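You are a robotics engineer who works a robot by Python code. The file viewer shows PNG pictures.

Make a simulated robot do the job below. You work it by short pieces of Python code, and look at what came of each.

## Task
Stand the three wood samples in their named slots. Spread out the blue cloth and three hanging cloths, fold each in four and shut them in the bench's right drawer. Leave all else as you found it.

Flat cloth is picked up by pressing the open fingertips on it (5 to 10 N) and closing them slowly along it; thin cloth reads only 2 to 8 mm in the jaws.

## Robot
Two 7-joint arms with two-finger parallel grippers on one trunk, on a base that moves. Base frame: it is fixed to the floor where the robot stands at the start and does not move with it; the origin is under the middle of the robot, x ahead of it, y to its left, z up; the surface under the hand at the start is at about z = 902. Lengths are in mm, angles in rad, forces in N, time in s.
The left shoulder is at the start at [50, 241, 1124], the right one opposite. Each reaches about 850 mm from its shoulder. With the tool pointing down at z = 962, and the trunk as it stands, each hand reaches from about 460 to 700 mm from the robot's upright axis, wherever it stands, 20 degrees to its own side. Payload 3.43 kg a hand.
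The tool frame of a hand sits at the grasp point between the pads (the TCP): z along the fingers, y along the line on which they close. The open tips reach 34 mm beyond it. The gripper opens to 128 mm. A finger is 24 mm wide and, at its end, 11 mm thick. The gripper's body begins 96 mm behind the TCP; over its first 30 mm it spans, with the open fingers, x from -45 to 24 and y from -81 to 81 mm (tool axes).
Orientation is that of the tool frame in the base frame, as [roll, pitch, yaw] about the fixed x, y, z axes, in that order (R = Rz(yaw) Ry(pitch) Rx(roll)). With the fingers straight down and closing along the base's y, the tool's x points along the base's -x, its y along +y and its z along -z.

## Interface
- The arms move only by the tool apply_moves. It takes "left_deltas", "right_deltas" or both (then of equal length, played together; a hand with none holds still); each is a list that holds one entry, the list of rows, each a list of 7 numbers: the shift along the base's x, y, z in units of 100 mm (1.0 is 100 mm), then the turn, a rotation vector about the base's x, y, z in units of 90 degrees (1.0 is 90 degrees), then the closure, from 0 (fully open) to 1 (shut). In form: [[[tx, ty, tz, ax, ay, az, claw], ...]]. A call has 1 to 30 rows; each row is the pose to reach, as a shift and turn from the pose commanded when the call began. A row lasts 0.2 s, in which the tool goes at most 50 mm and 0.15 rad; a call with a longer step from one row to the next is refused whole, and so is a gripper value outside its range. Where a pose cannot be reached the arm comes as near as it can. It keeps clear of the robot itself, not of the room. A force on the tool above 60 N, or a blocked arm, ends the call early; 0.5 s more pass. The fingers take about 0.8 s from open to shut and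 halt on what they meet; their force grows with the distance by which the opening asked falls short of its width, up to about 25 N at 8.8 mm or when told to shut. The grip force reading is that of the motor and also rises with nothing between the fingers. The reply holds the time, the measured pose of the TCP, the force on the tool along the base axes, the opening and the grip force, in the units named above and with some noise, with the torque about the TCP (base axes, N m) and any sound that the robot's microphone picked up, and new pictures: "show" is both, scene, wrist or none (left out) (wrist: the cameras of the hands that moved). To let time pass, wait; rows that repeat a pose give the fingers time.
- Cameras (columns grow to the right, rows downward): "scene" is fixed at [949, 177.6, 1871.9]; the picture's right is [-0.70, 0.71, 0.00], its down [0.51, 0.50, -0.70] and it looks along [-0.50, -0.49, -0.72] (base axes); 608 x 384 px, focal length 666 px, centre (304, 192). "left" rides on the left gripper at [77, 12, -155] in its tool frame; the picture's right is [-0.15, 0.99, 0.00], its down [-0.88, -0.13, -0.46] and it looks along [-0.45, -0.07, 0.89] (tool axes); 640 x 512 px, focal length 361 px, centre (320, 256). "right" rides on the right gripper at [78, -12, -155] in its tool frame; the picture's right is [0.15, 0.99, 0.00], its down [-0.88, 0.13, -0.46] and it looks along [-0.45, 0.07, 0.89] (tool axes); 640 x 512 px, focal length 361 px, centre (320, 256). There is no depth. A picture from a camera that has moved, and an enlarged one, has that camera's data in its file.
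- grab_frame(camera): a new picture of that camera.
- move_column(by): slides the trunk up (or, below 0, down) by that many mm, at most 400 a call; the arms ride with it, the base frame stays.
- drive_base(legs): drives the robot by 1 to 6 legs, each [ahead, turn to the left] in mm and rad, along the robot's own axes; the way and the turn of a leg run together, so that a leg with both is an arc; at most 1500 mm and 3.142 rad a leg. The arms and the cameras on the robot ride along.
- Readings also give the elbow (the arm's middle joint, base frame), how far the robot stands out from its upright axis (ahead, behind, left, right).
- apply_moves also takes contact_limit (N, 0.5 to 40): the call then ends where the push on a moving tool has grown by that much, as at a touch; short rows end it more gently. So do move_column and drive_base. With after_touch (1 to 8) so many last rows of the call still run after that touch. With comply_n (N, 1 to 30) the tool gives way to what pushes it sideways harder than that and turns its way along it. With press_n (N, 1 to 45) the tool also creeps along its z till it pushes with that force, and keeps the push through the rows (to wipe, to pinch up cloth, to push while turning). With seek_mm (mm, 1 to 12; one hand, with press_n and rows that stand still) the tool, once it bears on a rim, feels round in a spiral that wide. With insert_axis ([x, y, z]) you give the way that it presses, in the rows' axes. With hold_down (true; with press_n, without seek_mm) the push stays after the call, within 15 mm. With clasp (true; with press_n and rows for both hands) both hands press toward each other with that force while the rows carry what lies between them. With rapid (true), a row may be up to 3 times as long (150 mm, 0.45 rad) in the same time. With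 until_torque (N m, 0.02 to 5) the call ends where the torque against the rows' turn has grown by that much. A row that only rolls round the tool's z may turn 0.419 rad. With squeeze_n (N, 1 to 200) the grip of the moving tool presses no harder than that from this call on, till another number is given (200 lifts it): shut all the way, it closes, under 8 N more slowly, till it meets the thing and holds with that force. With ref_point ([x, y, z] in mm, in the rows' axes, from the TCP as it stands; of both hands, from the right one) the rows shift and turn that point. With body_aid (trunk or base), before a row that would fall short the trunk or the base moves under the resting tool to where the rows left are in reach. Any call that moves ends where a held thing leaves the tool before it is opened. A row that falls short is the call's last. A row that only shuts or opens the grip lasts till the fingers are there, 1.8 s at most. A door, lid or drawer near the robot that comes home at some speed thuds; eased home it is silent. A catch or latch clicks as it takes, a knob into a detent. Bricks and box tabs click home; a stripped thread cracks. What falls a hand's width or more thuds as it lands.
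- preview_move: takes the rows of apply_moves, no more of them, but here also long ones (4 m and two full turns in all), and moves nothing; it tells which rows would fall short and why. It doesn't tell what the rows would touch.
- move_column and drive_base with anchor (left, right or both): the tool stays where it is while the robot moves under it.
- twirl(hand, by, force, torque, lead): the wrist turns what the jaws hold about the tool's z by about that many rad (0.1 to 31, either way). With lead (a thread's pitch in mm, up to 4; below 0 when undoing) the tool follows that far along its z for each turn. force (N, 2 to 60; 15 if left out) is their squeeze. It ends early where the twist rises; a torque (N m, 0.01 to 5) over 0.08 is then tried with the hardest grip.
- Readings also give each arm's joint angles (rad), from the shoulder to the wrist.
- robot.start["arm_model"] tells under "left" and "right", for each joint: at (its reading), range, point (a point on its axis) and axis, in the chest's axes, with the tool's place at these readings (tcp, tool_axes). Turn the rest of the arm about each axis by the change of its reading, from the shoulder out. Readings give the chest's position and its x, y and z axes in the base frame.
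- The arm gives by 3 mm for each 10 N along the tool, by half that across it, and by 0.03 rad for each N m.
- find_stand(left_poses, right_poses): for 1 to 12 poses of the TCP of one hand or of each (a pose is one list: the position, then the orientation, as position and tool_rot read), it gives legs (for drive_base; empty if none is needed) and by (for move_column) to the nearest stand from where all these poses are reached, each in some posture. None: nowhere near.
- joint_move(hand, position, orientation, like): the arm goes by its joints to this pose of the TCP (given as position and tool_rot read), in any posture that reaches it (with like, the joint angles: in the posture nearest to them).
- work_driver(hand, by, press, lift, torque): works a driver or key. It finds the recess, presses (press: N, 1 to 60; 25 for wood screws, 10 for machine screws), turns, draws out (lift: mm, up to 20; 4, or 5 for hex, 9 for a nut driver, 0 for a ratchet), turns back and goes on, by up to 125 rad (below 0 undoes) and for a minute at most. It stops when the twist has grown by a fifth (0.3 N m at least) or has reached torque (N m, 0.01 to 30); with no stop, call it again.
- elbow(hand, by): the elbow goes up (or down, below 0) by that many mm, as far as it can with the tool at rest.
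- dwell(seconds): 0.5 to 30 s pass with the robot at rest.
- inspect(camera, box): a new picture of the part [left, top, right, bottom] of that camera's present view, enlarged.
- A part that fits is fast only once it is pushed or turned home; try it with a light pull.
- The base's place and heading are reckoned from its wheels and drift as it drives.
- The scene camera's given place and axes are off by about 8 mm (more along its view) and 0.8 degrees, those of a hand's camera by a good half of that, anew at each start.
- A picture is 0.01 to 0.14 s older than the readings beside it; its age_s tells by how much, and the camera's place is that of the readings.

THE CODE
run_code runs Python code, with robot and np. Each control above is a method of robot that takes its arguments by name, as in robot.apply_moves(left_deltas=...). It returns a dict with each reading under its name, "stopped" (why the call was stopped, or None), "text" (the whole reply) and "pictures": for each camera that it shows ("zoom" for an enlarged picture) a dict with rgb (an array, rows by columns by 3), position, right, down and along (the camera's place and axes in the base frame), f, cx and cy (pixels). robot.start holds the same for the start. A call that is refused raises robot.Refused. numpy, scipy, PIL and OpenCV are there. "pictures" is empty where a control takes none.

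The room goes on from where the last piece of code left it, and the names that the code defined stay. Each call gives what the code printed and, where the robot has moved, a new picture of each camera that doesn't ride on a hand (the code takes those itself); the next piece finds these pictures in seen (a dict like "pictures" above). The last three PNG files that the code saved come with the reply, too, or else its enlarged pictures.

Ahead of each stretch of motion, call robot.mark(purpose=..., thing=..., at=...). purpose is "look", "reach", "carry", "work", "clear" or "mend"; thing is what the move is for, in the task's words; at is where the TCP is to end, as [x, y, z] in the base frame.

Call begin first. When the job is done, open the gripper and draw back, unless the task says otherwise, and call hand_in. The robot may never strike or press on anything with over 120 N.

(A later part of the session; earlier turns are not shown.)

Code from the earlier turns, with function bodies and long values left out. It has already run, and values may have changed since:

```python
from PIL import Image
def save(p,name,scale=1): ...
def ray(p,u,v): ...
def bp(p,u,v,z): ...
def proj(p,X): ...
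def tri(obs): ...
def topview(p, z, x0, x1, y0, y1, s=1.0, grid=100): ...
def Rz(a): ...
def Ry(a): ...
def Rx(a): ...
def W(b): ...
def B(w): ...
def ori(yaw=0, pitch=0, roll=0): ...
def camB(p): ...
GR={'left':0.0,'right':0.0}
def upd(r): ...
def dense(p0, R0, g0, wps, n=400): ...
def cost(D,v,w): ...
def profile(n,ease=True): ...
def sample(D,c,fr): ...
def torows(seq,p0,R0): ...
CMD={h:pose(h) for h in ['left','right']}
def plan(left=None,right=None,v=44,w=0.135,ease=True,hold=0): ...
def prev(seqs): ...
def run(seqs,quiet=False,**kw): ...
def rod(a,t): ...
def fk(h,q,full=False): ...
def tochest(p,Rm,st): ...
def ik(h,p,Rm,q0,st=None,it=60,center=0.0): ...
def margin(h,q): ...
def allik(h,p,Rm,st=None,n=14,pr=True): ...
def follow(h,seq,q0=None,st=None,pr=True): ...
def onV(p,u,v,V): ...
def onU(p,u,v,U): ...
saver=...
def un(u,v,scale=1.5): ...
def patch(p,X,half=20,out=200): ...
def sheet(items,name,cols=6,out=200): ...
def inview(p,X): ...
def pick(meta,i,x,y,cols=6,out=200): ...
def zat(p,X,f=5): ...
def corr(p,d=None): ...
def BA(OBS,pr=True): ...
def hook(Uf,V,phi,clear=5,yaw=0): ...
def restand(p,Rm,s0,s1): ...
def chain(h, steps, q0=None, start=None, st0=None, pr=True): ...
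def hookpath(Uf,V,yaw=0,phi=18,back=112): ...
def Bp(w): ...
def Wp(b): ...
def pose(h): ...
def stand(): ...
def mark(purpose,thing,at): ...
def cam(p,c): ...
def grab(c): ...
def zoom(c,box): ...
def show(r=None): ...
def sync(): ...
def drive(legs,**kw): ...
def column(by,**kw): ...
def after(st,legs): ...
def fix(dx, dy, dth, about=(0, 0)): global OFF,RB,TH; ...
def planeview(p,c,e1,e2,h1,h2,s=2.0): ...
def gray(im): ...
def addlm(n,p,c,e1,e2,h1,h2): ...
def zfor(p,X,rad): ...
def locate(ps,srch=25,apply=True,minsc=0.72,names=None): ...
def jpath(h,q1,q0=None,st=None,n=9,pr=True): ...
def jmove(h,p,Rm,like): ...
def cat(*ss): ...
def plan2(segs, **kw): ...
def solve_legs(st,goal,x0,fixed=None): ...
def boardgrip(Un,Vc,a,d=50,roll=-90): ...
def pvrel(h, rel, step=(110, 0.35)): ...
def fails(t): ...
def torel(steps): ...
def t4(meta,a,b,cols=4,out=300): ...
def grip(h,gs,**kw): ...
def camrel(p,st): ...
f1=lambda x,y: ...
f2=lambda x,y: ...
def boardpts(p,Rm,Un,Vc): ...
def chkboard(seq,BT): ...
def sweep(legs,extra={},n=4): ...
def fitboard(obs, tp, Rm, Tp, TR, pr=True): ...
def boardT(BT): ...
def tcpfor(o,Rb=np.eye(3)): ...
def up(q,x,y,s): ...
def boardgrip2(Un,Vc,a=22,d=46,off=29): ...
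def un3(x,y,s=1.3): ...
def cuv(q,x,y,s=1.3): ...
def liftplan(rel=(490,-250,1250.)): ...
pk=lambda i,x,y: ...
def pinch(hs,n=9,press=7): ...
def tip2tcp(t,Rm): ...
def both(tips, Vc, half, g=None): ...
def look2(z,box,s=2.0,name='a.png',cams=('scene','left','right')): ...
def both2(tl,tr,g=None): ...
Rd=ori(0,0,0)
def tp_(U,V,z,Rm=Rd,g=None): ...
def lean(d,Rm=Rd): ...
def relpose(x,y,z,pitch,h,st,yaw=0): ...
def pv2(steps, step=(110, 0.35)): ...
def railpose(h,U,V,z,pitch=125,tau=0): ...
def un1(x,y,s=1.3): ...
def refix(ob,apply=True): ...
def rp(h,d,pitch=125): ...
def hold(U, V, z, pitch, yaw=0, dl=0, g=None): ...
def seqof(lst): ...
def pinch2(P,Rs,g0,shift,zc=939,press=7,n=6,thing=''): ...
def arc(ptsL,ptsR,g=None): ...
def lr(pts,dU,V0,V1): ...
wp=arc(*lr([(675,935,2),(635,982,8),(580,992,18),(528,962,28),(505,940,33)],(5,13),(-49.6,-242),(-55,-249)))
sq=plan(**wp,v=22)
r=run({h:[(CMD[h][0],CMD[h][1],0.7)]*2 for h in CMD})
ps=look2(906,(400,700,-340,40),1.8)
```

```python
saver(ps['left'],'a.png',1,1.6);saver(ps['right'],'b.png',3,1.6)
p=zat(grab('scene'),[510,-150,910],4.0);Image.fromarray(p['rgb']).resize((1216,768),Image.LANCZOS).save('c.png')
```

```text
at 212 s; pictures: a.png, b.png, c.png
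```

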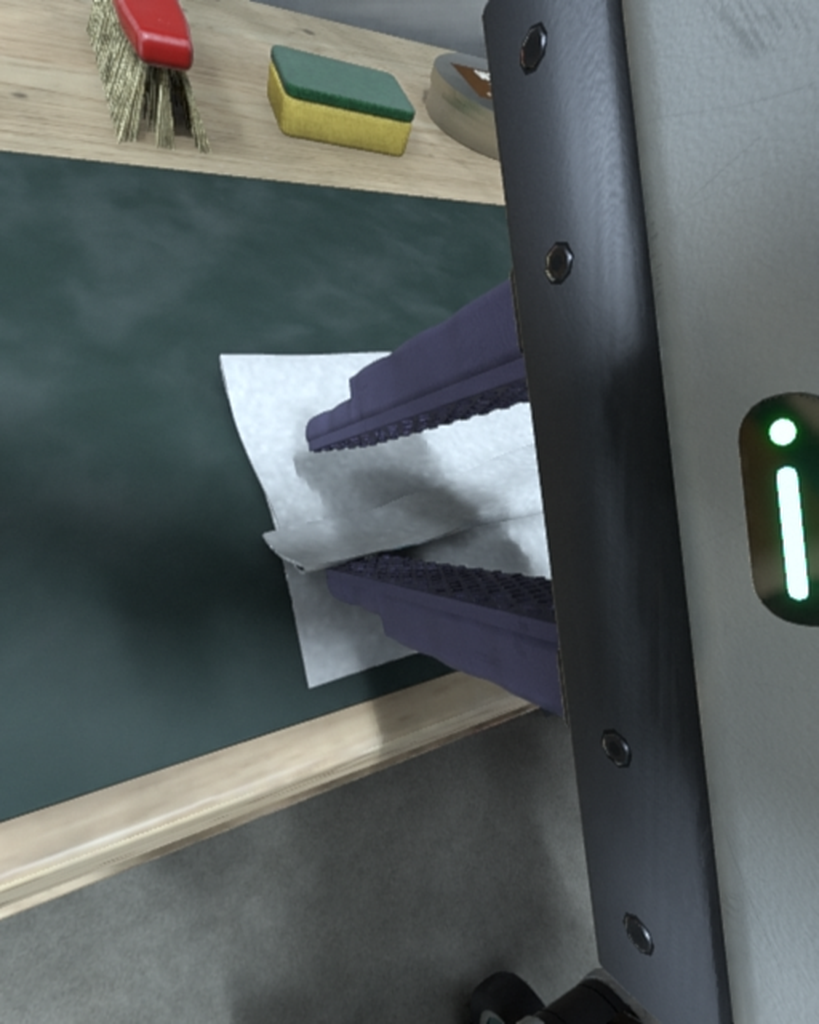

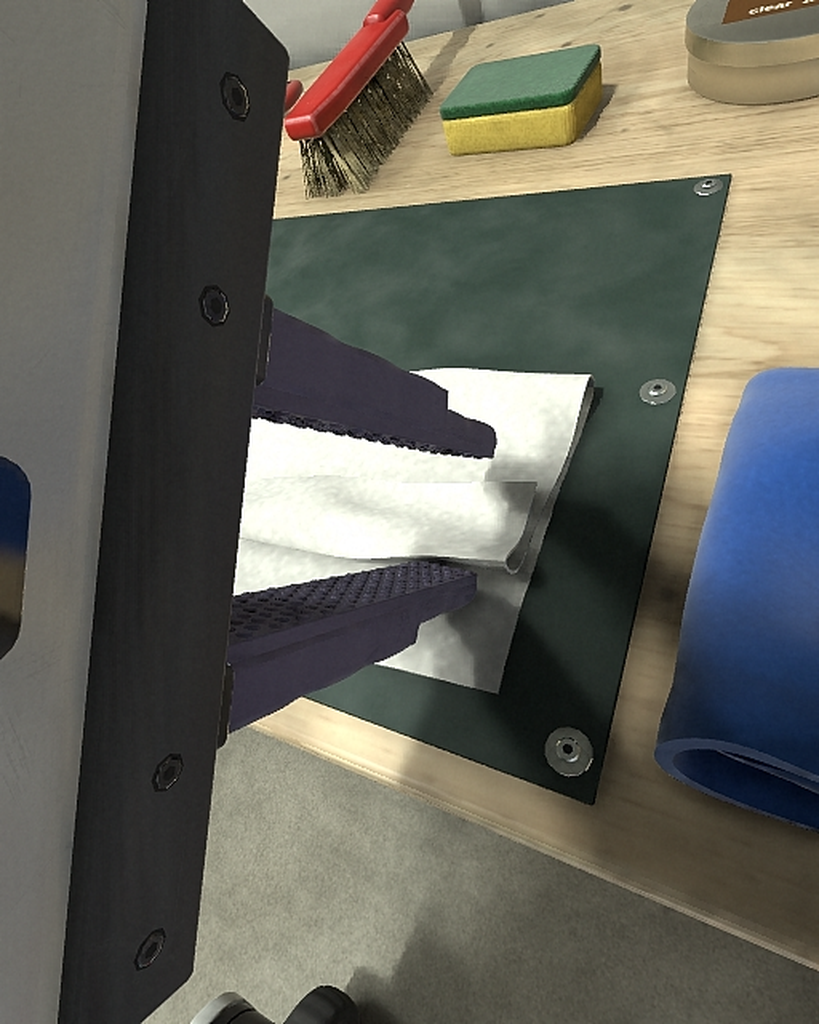

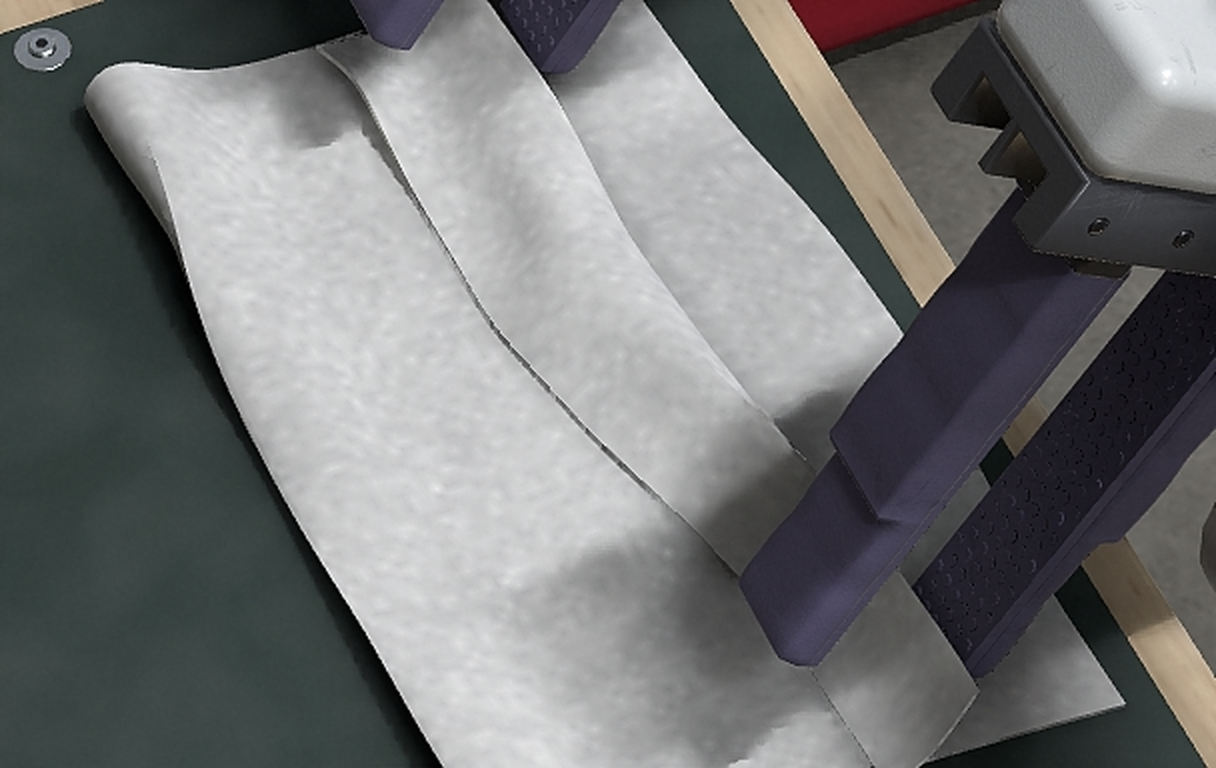

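```python
pz=p
L_,R_=ps['left'],ps['right']
print('R flap corner',tri([(R_,*un3(536,482,1.6)),(pz,318/2,48/2)]))
print('R bottom corner',bp(R_,*un3(498,692,1.6),905.5))
print('R crease side', bp(R_,*un3(512,571,1.6),910))
print('L bottom corner',tri([(L_,*un1(310,687,1.6)),(pz,1124/2,704/2)]))
print('L crease side',tri([(L_,*un1(302,571,1.6)),(pz,978/2,690/2)]))
q=zat(grab('scene'),[490,-50,910],6.0);Image.fromarray(q['rgb']).resize((1216,768),Image.LANCZOS).save('a.png');pz2=q
q=zat(grab('left'),[490,-45,910],4.0);saver(q,'b.png',1,1.6);lz=q
for u,v in [(350,80),(420,200),(495,325),(660,500),(735,575)]: print(bp(pz,u/2,v/2,910))
```

```text
R flap corner (array([ 533.9, -270.3,  914.5]), [array([1.4, 1.6]), array([-2.4, -1.1])])
R bottom corner [ 457.3 -278.6  905.5]
R crease side [ 498.7 -271.7  910. ]
L bottom corner (array([442. , -28.5, 907.6]), [array([0.1, 0.1]), array([0.1, 0.1])])
L crease side (array([474.9, -33.9, 923.6]), [array([1.2, 1.5]), array([1.4, 1.8])])
[ 528.6 -260.4  910. ]
[ 527.6 -219.1  910. ]
[ 526.2 -177.7  910. ]
[ 512.  -117.2  910. ]
[505.4 -91.9 910. ]
at 212 s; pictures: a.png, b.png
```

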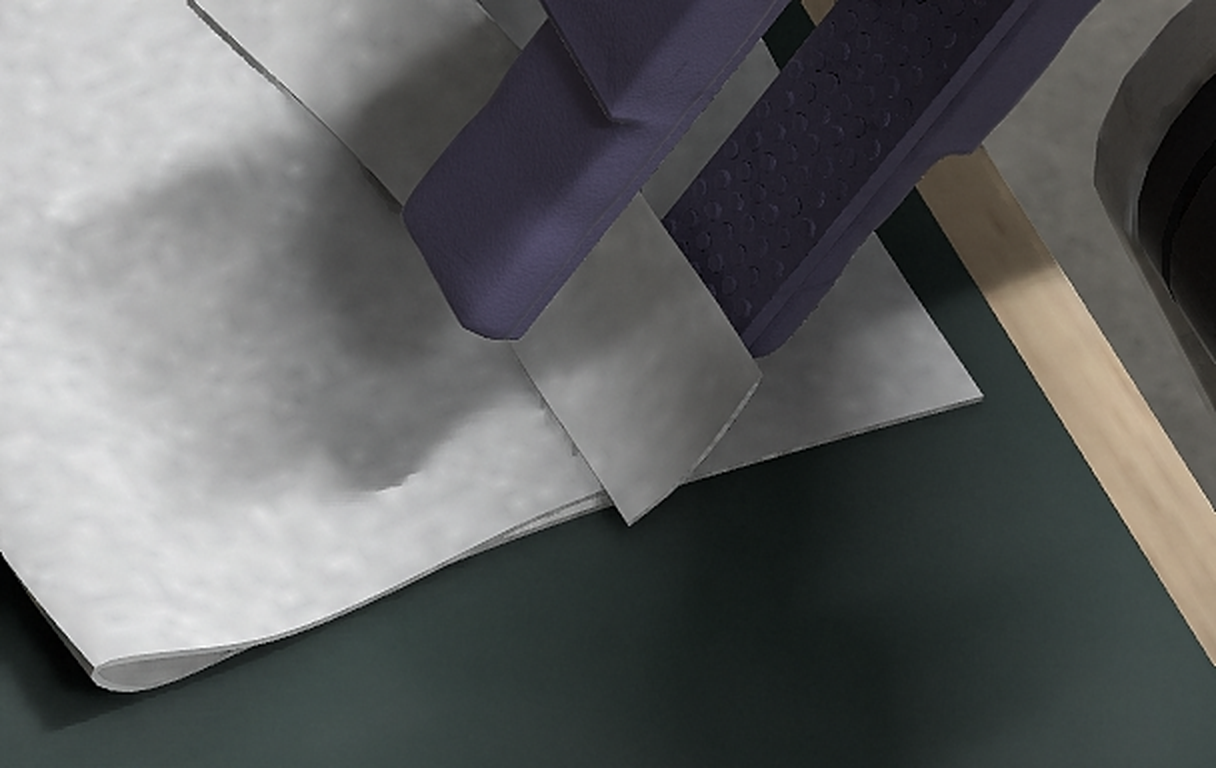

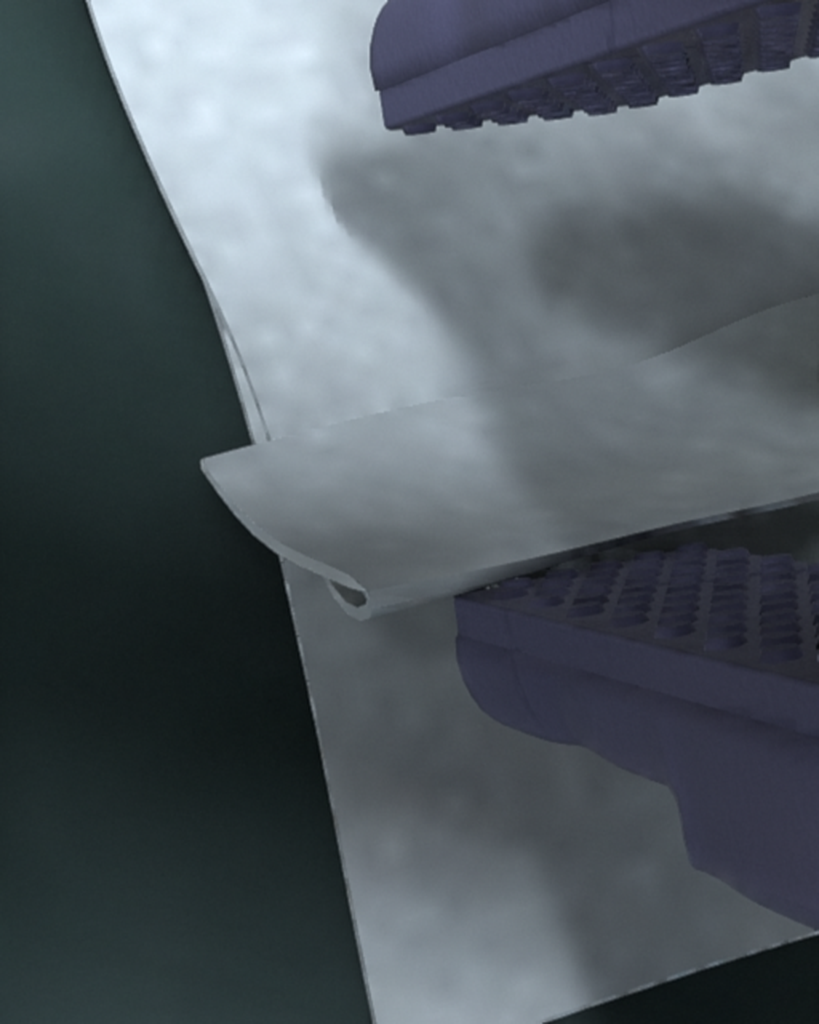

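```python
sync()
sq=plan(**both2([(492,-54,926,20),(492,-54,910.5,0)],[(509,-249,926,20),(514,-249,910.5,0)],0.62),v=22)
sq2=plan2([(both2([(492,-54,926,20),(492,-54,910.5,0)],[(509,-249,926,20),(514,-249,910.5,0)],0.62),dict(v=22)),(both2([(405,-54,910.5,0),(400,-54,950,0)],[(415,-249,910.5,0),(410,-249,950,0)],0.62),dict(v=25))])
print(prev({h:s[::2] for h,s in sq2.items()})['text'][:400])
for h in sq: print([ (np.round(p+34*R[:,2]+24*R[:,1]*s_,0)[[0,2]].tolist()) for p,R,g in sq[h] for s_ in (1,-1)])
```

```text
7 rows: every row is in reach
every row is in reach
[[515.0, 939.0], [473.0, 915.0], [515.0, 936.0], [470.0, 917.0], [515.0, 931.0], [468.0, 918.0], [515.0, 923.0], [467.0, 916.0], [516.0, 915.0], [468.0, 913.0], [516.0, 910.0], [468.0, 910.0]]
[[488.0, 915.0], [529.0, 940.0], [487.0, 917.0], [531.0, 936.0], [486.0, 918.0], [533.0, 931.0], [487.0, 916.0], [535.0, 923.0], [489.0, 913.0], [537.0, 915.0], [490.0, 910.0], [538.0, 910.0]]
at 212 s; pictures: scene
```

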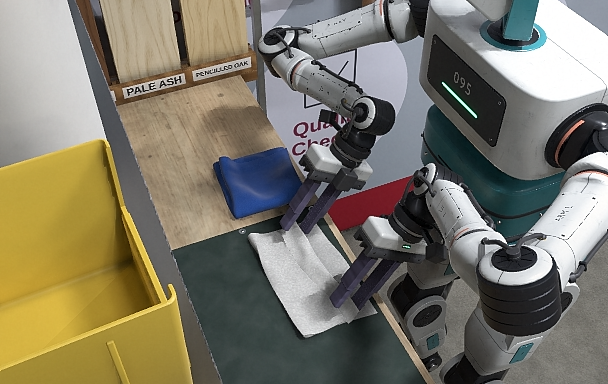

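```python
mark('mend','white cloth',[514,-249,944.5])
r=run(sq)
ps={c:grab(c) for c in ('left','right')}
saver(zat(ps['left'],[495,-45,912],2.5),'a.png',1,1.3);saver(zat(ps['right'],[515,-260,912],2.5),'b.png',3,1.3)
p=zat(grab('scene'),[510,-150,910],3.5);Image.fromarray(p['rgb']).resize((1216,768),Image.LANCZOS).save('c.png')
```

```text
left p [492.  -53.5 944.7] z [-0.0, -0.009, -1.0] y [1.0, 0.001, -0.0] F [-0.9 -1.9  2.2] w 49.0 gf 0.2 
    q [1.73, 0.57, -1.9, 1.97, 1.6, -1.28, -0.2] elb [ 415.2  227.6 1263. ]
right p [ 514.4 -249.1  943.9] z [-0.002, -0.0, -1.0] y [-1.0, -0.002, 0.002] F [-0.4  0.6  1.2] w 49.0 gf 0.1 
    q [1.19, 0.47, -1.27, 1.84, 1.27, -1.77, -0.28] elb [ 416.  -527.6 1126. ]
stand [  97.  -163.9   -0.  1226.6] out [480.0, 280.0, 460.0, 430.0] t 213.7
at 214 s; pictures: scene, a.png, b.png, c.png
```

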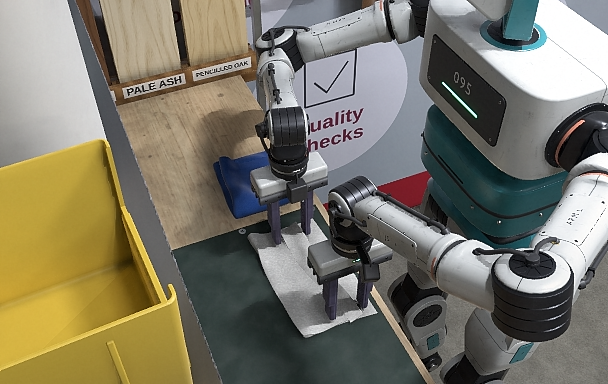

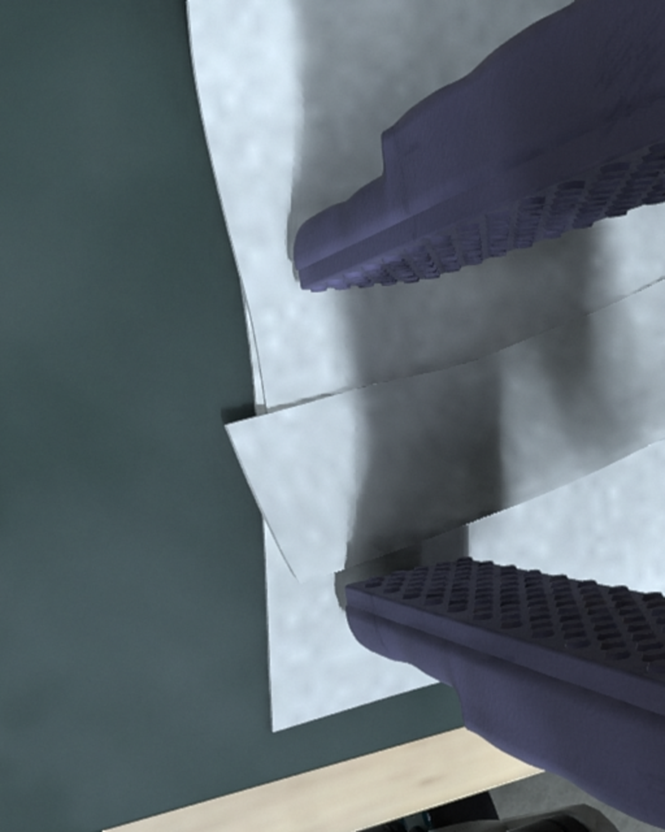

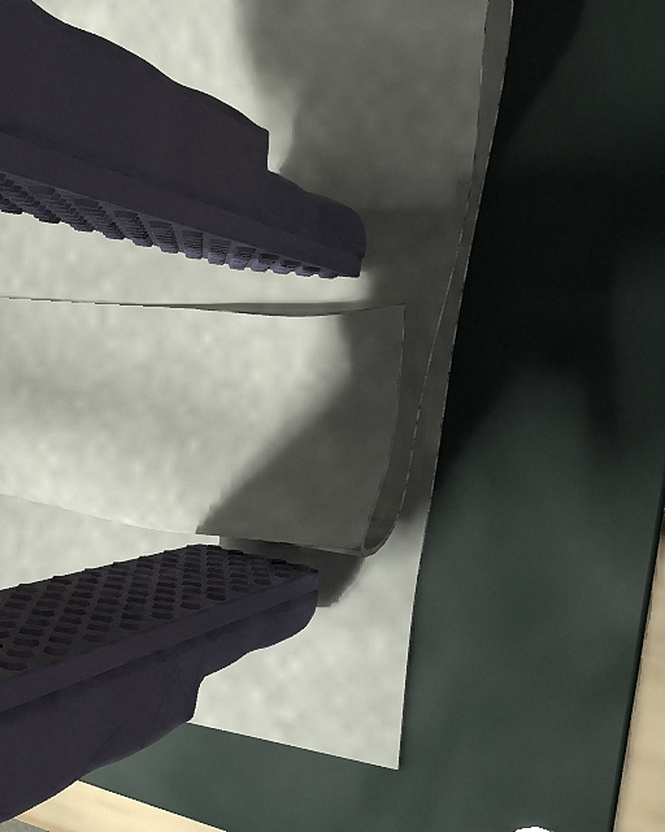

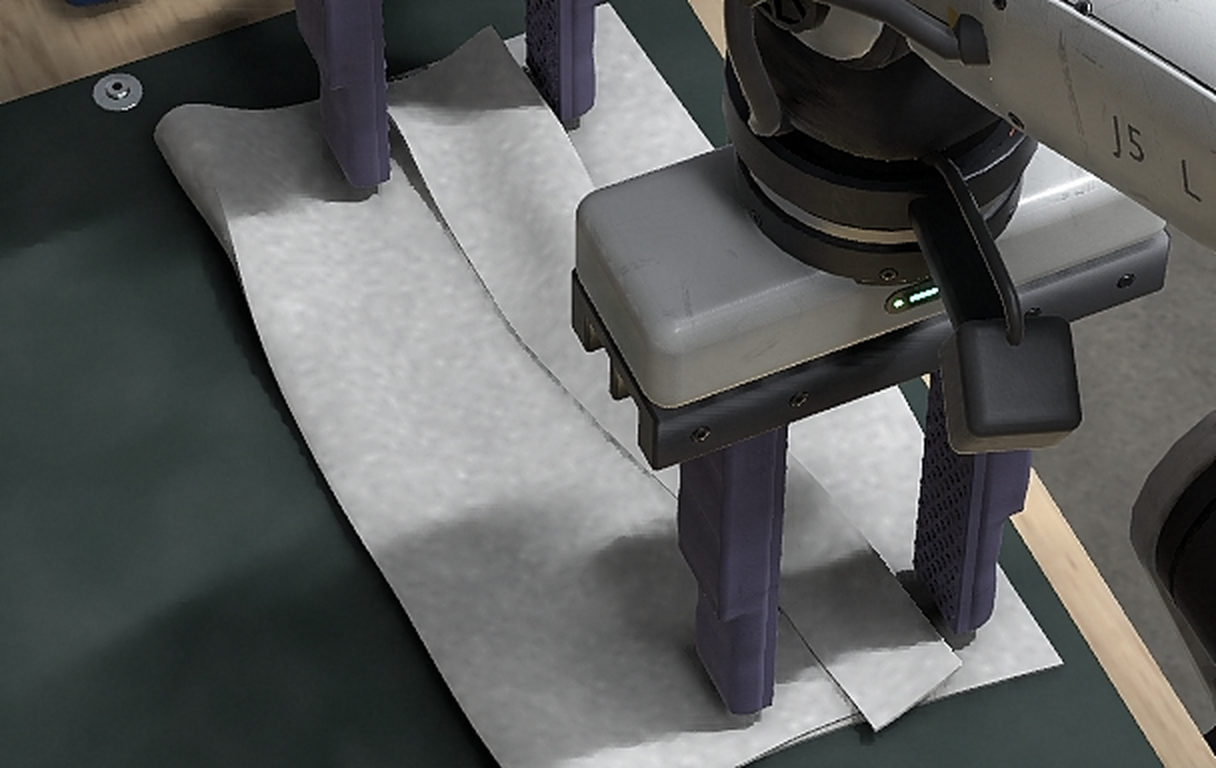

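```python
mark('mend','white cloth',[455,-249,944])
r=run(plan(**both2([(480,-54,909.5,0),(425,-54,909.5,0)],[(505,-249,910,0),(447,-249,910,0)],0.62),v=14))
def shots(XL,XR,XS,f=2.5,fs=3.0):
    global ps,pz
    ps={c:grab(c) for c in ('left','right')}
    ps['lz']=zat(ps['left'],XL,f);ps['rz']=zat(ps['right'],XR,f)
    a=np.rot90(ps['lz']['rgb'],1);b=np.rot90(ps['rz']['rgb'],3)
    Image.fromarray(np.hstack([a,b])).save('a.png')
    pz=zat(grab('scene'),XS,fs);Image.fromarray(pz['rgb']).resize((1216,768),Image.LANCZOS).save('c.png')
shots([470,-45,912],[480,-260,912],[510,-150,910],2.0)
```

```text
left p [425.3 -53.5 944. ] z [0.0, 0.002, -1.0] y [1.0, 0.003, 0.0] F [ 1.1 -1.5 -0.9] w 49.0 gf 0.1 
    q [1.76, 0.59, -1.93, 2.2, 1.55, -1.27, 0.02] elb [ 410.8  233.3 1269. ]
right p [ 447.  -249.4  943.5] z [-0.0, 0.002, -1.0] y [-1.0, -0.0, 0.0] F [ 0.4 -0.1 -0.5] w 49.0 gf 0.0 
    q [1.21, 0.52, -1.35, 2.09, 1.31, -1.75, -0.06] elb [ 409.7 -544.2 1131. ]
stand [  97.  -163.9   -0.  1225.9] out [410.0, 280.0, 460.0, 440.0] t 215.5
at 216 s; pictures: scene, a.png, c.png
```

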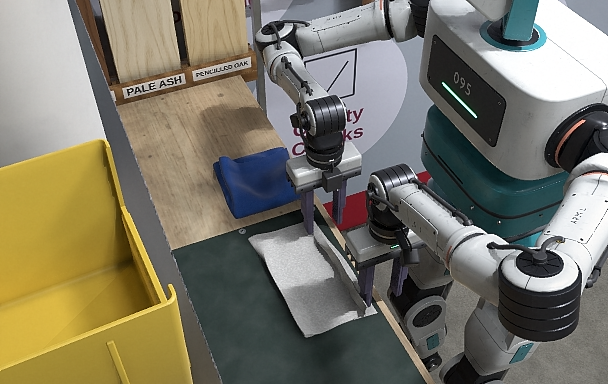

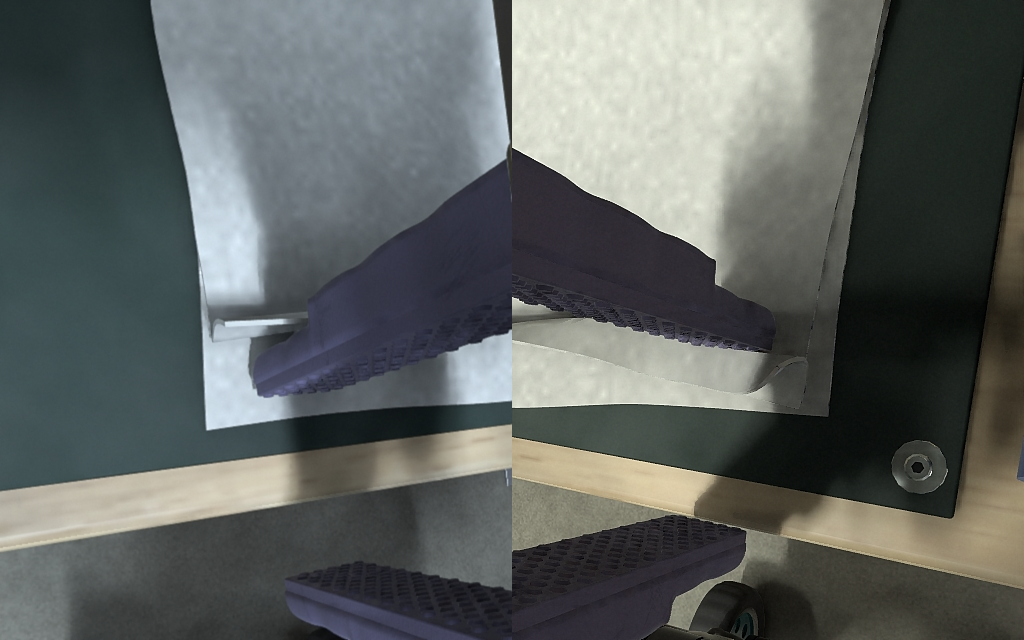

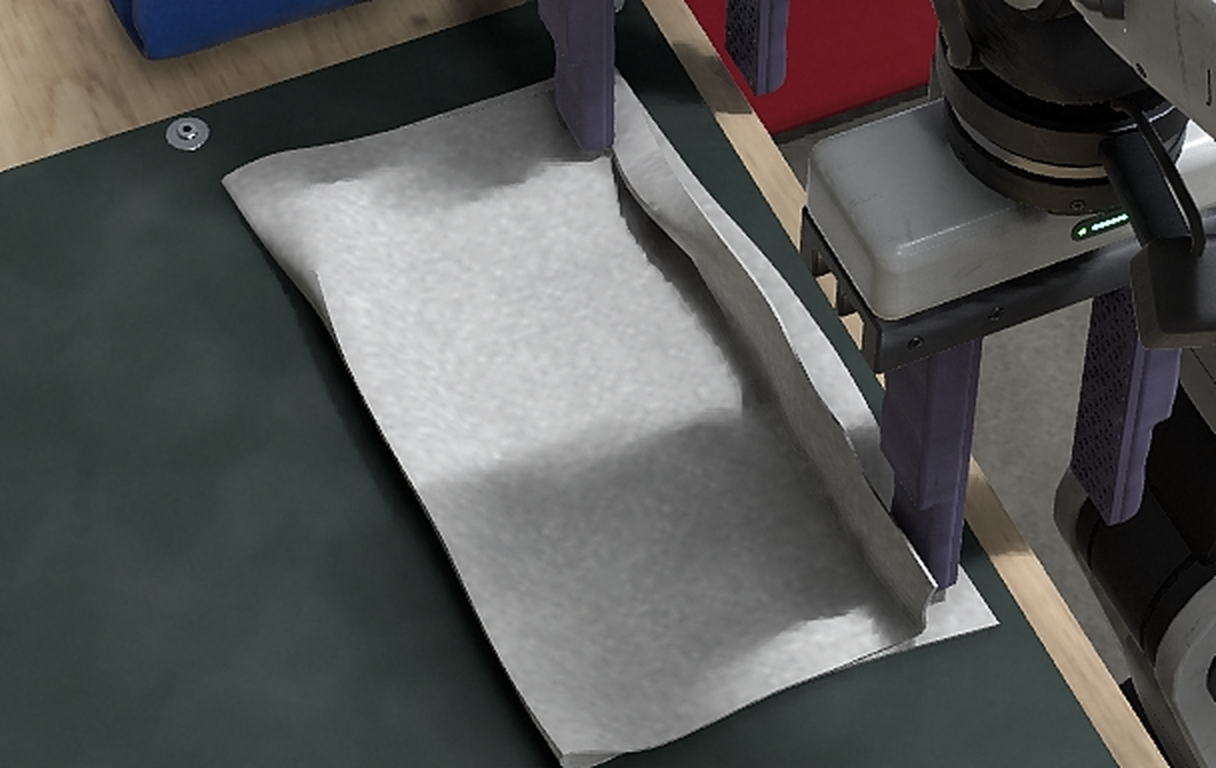

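```python
mark('mend','white cloth',[415,-249,985])
r=run(plan(**both2([(412,-54,912,0),(408,-54,950,0)],[(421,-249,910,0),(414,-249,950,0)],0.62),v=16))
shots([470,-45,912],[480,-260,912],[510,-150,910],2.0)
```

```text
left p [408.4 -53.5 984.1] z [-0.002, 0.002, -1.0] y [1.0, 0.003, -0.002] F [ 0.1 -1.4  0.3] w 49.0 gf 0.1 
    q [1.84, 0.61, -1.86, 2.27, 1.66, -1.33, 0.05] elb [ 403.2  238.9 1290. ]
right p [ 413.6 -249.3  982.8] z [-0.002, -0.0, -1.0] y [-1.0, -0.002, 0.002] F [ 1.  -1.2 -1.7] w 49.0 gf 0.0 
    q [1.37, 0.54, -1.4, 2.21, 1.48, -1.72, 0.09] elb [ 420.3 -546.4 1175. ]
stand [  97.  -163.9   -0.  1226. ] out [380.0, 280.0, 470.0, 440.0] t 217.4
at 217 s; pictures: scene, a.png, c.png
```

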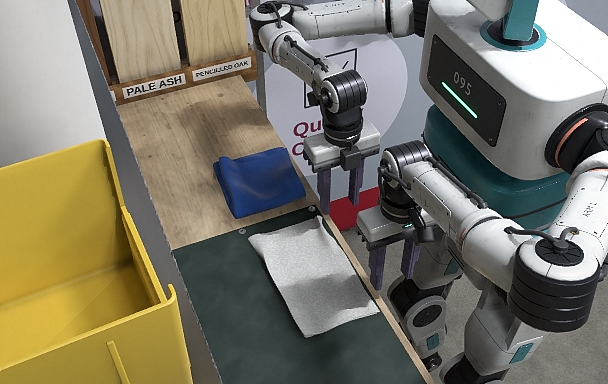

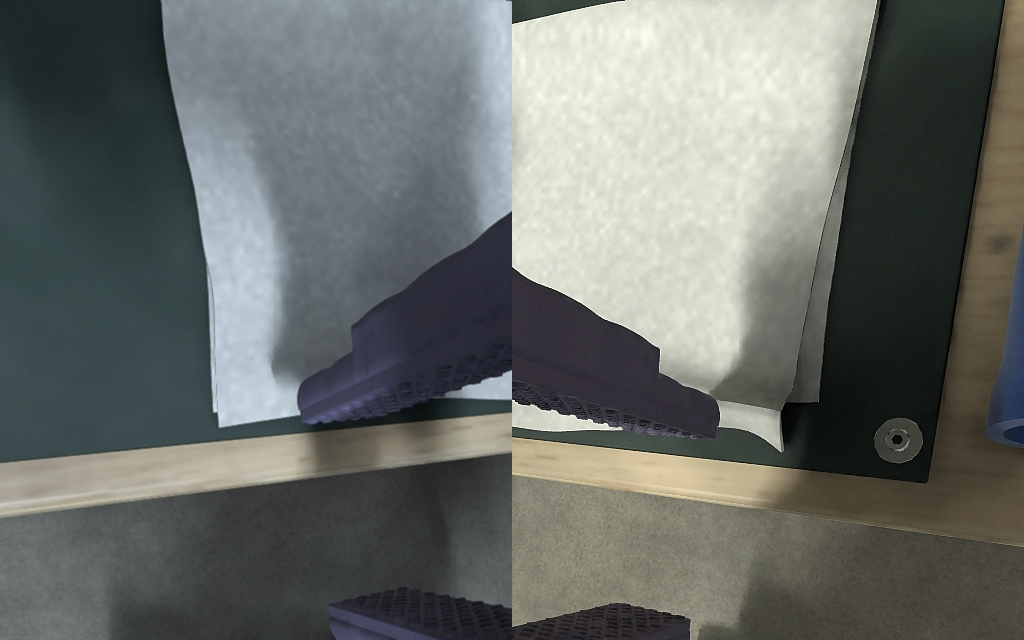

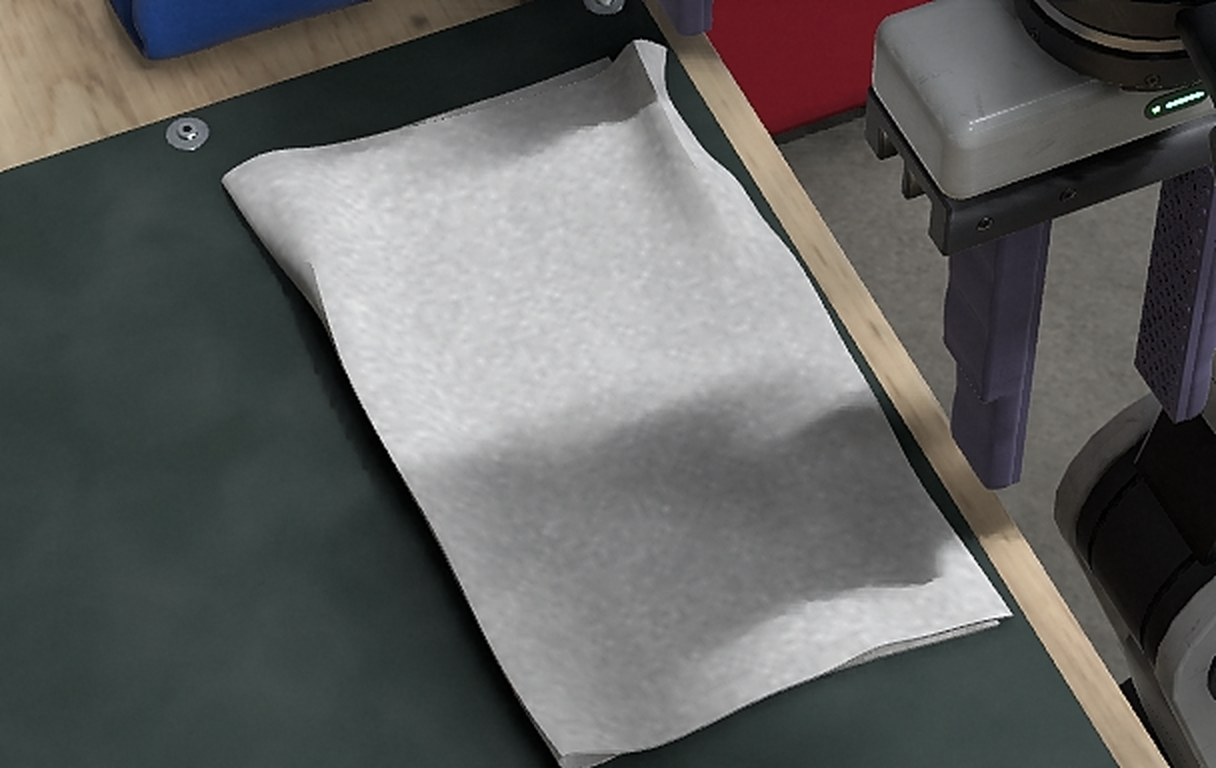

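```python
ps=look2(907,(400,640,-340,20),2.0)
```

```text
at 217 s; pictures: a.png
```

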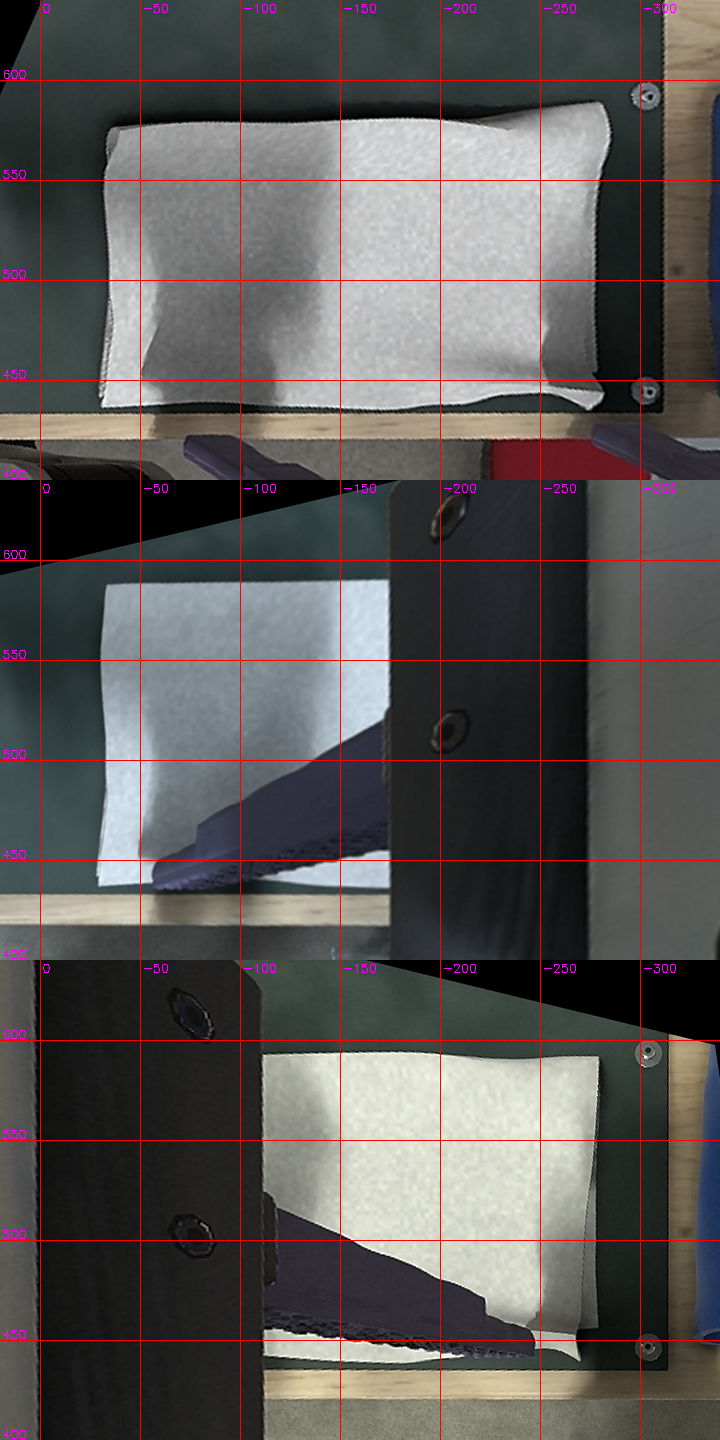

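```python
sync()
sq=plan(left=[([470,-62,990],ori(0,0,45),0.62),([511,-68,962],Rd,0.62),([511,-68,944.5],Rd,0.62)],right=[([430,-330,1030],ori(0,8,-90),0.53),([450,-440,1070],ori(0,20,-90),0.53)],v=36,w=0.14)
print(len(sq['left']),prev(sq)['text'][:300])
mark('reach','white cloth',[511,-68,941])
r=run(sq)
if not r['stopped']:
    mark('work','white cloth',[511,-86,941])
    h='left';g0=0.62;shift=np.array([0,-18,0]);n=6
    r=run({h:[(CMD[h][0],CMD[h][1],g0)]*4+[(CMD[h][0]+shift*k/n,CMD[h][1],g0+(1-g0)*k/n) for k in range(1,n+1)]+[(CMD[h][0]+shift,CMD[h][1],1.0)]*2},press_n=8)
p=grab('left');saver(p,'a.png',2,1.3)
pz=zat(grab('scene'),[510,-150,910],3.0);Image.fromarray(pz['rgb']).resize((1216,768),Image.LANCZOS).save('c.png')
```

```text
13 rows: every row is in reach
13 every row is in reach
left p [511.4 -68.1 944.3] z [0.003, -0.002, -1.0] y [-0.002, 1.0, -0.002] F [-1.8 -2.1  1.2] w 49.0 gf 0.0 
    q [1.76, 0.49, -1.94, 1.87, 1.65, -1.25, 1.34] elb [ 425.1  205.7 1272. ]
right p [ 450.3 -440.1 1070.3] z [0.342, 0.0, -0.94] y [-0.94, 0.005, -0.342] F [ 0.1  0.1 -0.6] w 59.2 gf 0.1 
    q [1.45, 1.33, -1.14, 2.49, 1.48, -1.64, -0.43] elb [ 240.6 -702.7 1224. ]
stand [  97.  -163.9   -0.  1226.5] out [460.0, 280.0, 440.0, 600.0] t 220.5
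left p [511.7 -84.9 939.1] z [0.003, 0.006, -1.0] y [-0.002, 1.0, 0.006] F [-0.3  0.5  7.1] w 2.4 gf 25.3 
    q [1.74, 0.43, -1.93, 1.83, 1.64, -1.26, 1.36] elb [ 433.1  188.4 1267. ]
right p [ 450.  -439.7 1070.6] z [0.342, -0.002, -0.94] y [-0.94, 0.005, -0.342] F [ 0.2  0.3 -0.3] w 59.2 gf 0.0 
    q [1.45, 1.33, -1.14, 2.49, 1.48, -1.64, -0.43] elb [ 241.5 -702.3 1224. ]
stand [  97.  -163.9   -0.  1226.5] out [460.0, 280.0, 420.0, 600.0] t 223.5
at 224 s; pictures: scene, a.png, c.png
```

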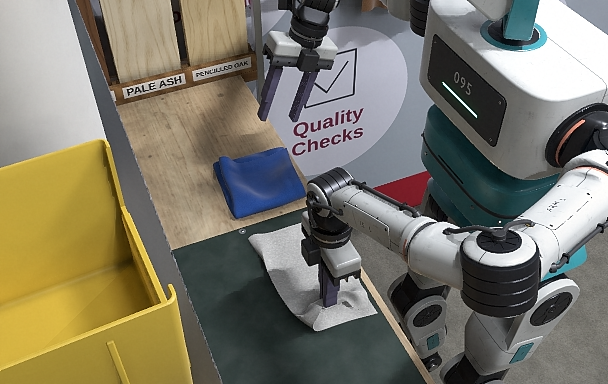

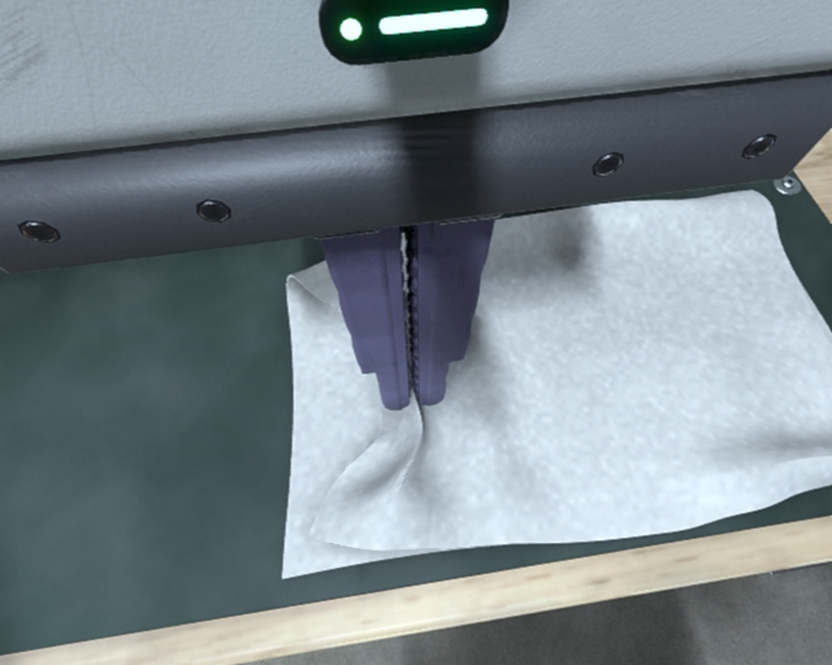

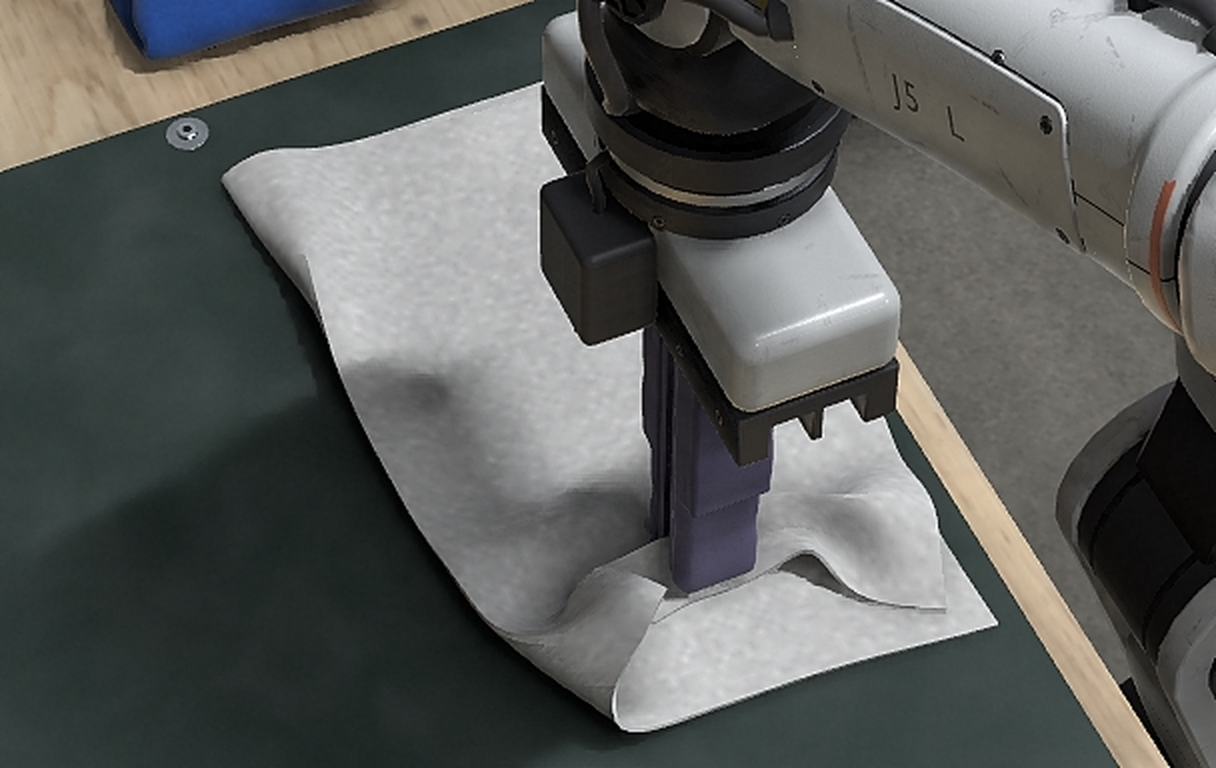

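```python
sync()
mark('mend','white cloth',[511,-66,955])
seq={'left':[([511.5,-87,955],Rd,1.0),([511.5,-87,958],Rd,0.8),([511.5,-85,960],Rd,0.6),([511.5,-76,960],Rd,0.57),([511.5,-67,957],Rd,0.57),([511.5,-66,955],Rd,0.57)]}
seq={'left':[(np.array(p,float),R,g) for p,R,g in seq['left']]}
r=run(seq)
p=grab('left');saver(p,'a.png',2,1.3)
pz=zat(grab('scene'),[510,-100,910],4.0);Image.fromarray(pz['rgb']).resize((1216,768),Image.LANCZOS).save('c.png')
```

```text
left p [510.9 -67.2 952.6] z [0.002, -0.004, -1.0] y [-0.002, 1.0, -0.004] F [-3.1 -2.5  1.3] w 55.4 gf 0.1 
    q [1.76, 0.5, -1.91, 1.88, 1.66, -1.28, 1.33] elb [ 422.7  209.  1272. ]
right p [ 450.4 -440.  1070.4] z [0.342, 0.0, -0.94] y [-0.94, 0.005, -0.342] F [ 0.6 -0.3 -0.1] w 59.2 gf 0.2 
    q [1.45, 1.33, -1.14, 2.49, 1.49, -1.64, -0.43] elb [ 240.6 -702.7 1224. ]
stand [  97.  -163.9   -0.  1226.5] out [460.0, 280.0, 440.0, 600.0] t 225.0
at 225 s; pictures: scene, a.png, c.png
```

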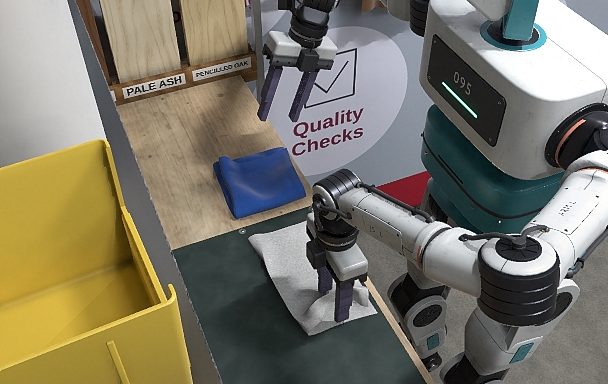

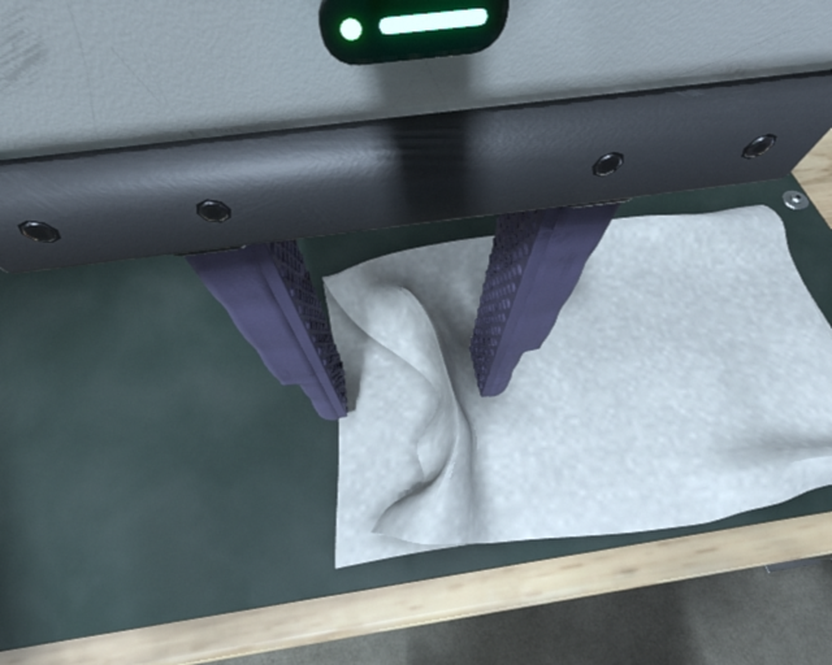

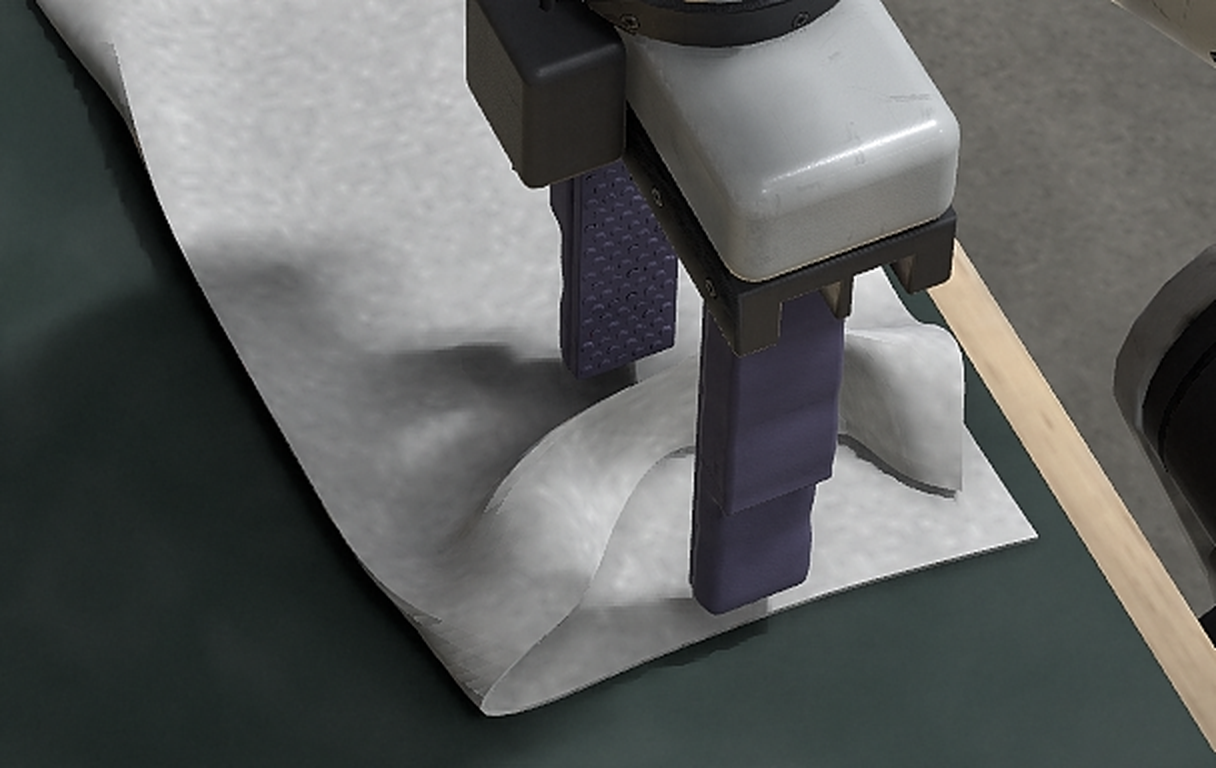

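```python
sync();h='left';Rl=lean(-1.3)
mark('mend','white cloth',[511,-89,940])
r=run(plan(left=[([511,-71,943.5],Rl,0.57)],v=20),quiet=True)
g0=0.57;shift=np.array([0,-20,0]);n=6
r=run({h:[(CMD[h][0],CMD[h][1],g0)]*4+[(CMD[h][0]+shift*k/n,CMD[h][1],g0+(1-g0)*k/n) for k in range(1,n+1)]+[(CMD[h][0]+shift,CMD[h][1],1.0)]*2},press_n=8)
p=grab('left');saver(p,'a.png',2,1.3)
pz=zat(grab('scene'),[510,-100,910],4.0);Image.fromarray(pz['rgb']).resize((1216,768),Image.LANCZOS).save('c.png')
```

```text
left p [511.3 -88.7 938.9] z [-0.003, -0.016, -1.0] y [0.003, 1.0, -0.016] F [-2.2  4.1  8.6] w 3.7 gf 25.1 
    q [1.71, 0.44, -1.9, 1.83, 1.64, -1.26, 1.35] elb [ 432.9  191.6 1261. ]
right p [ 449.8 -439.5 1070.7] z [0.342, -0.002, -0.94] y [-0.94, 0.005, -0.342] F [ 0.7 -0.1  0.2] w 59.2 gf 0.0 
    q [1.45, 1.33, -1.14, 2.49, 1.48, -1.64, -0.43] elb [ 241.5 -702.3 1224. ]
stand [  96.9 -163.8   -0.  1226.5] out [460.0, 280.0, 420.0, 600.0] t 229.3
at 229 s; pictures: scene, a.png, c.png
```

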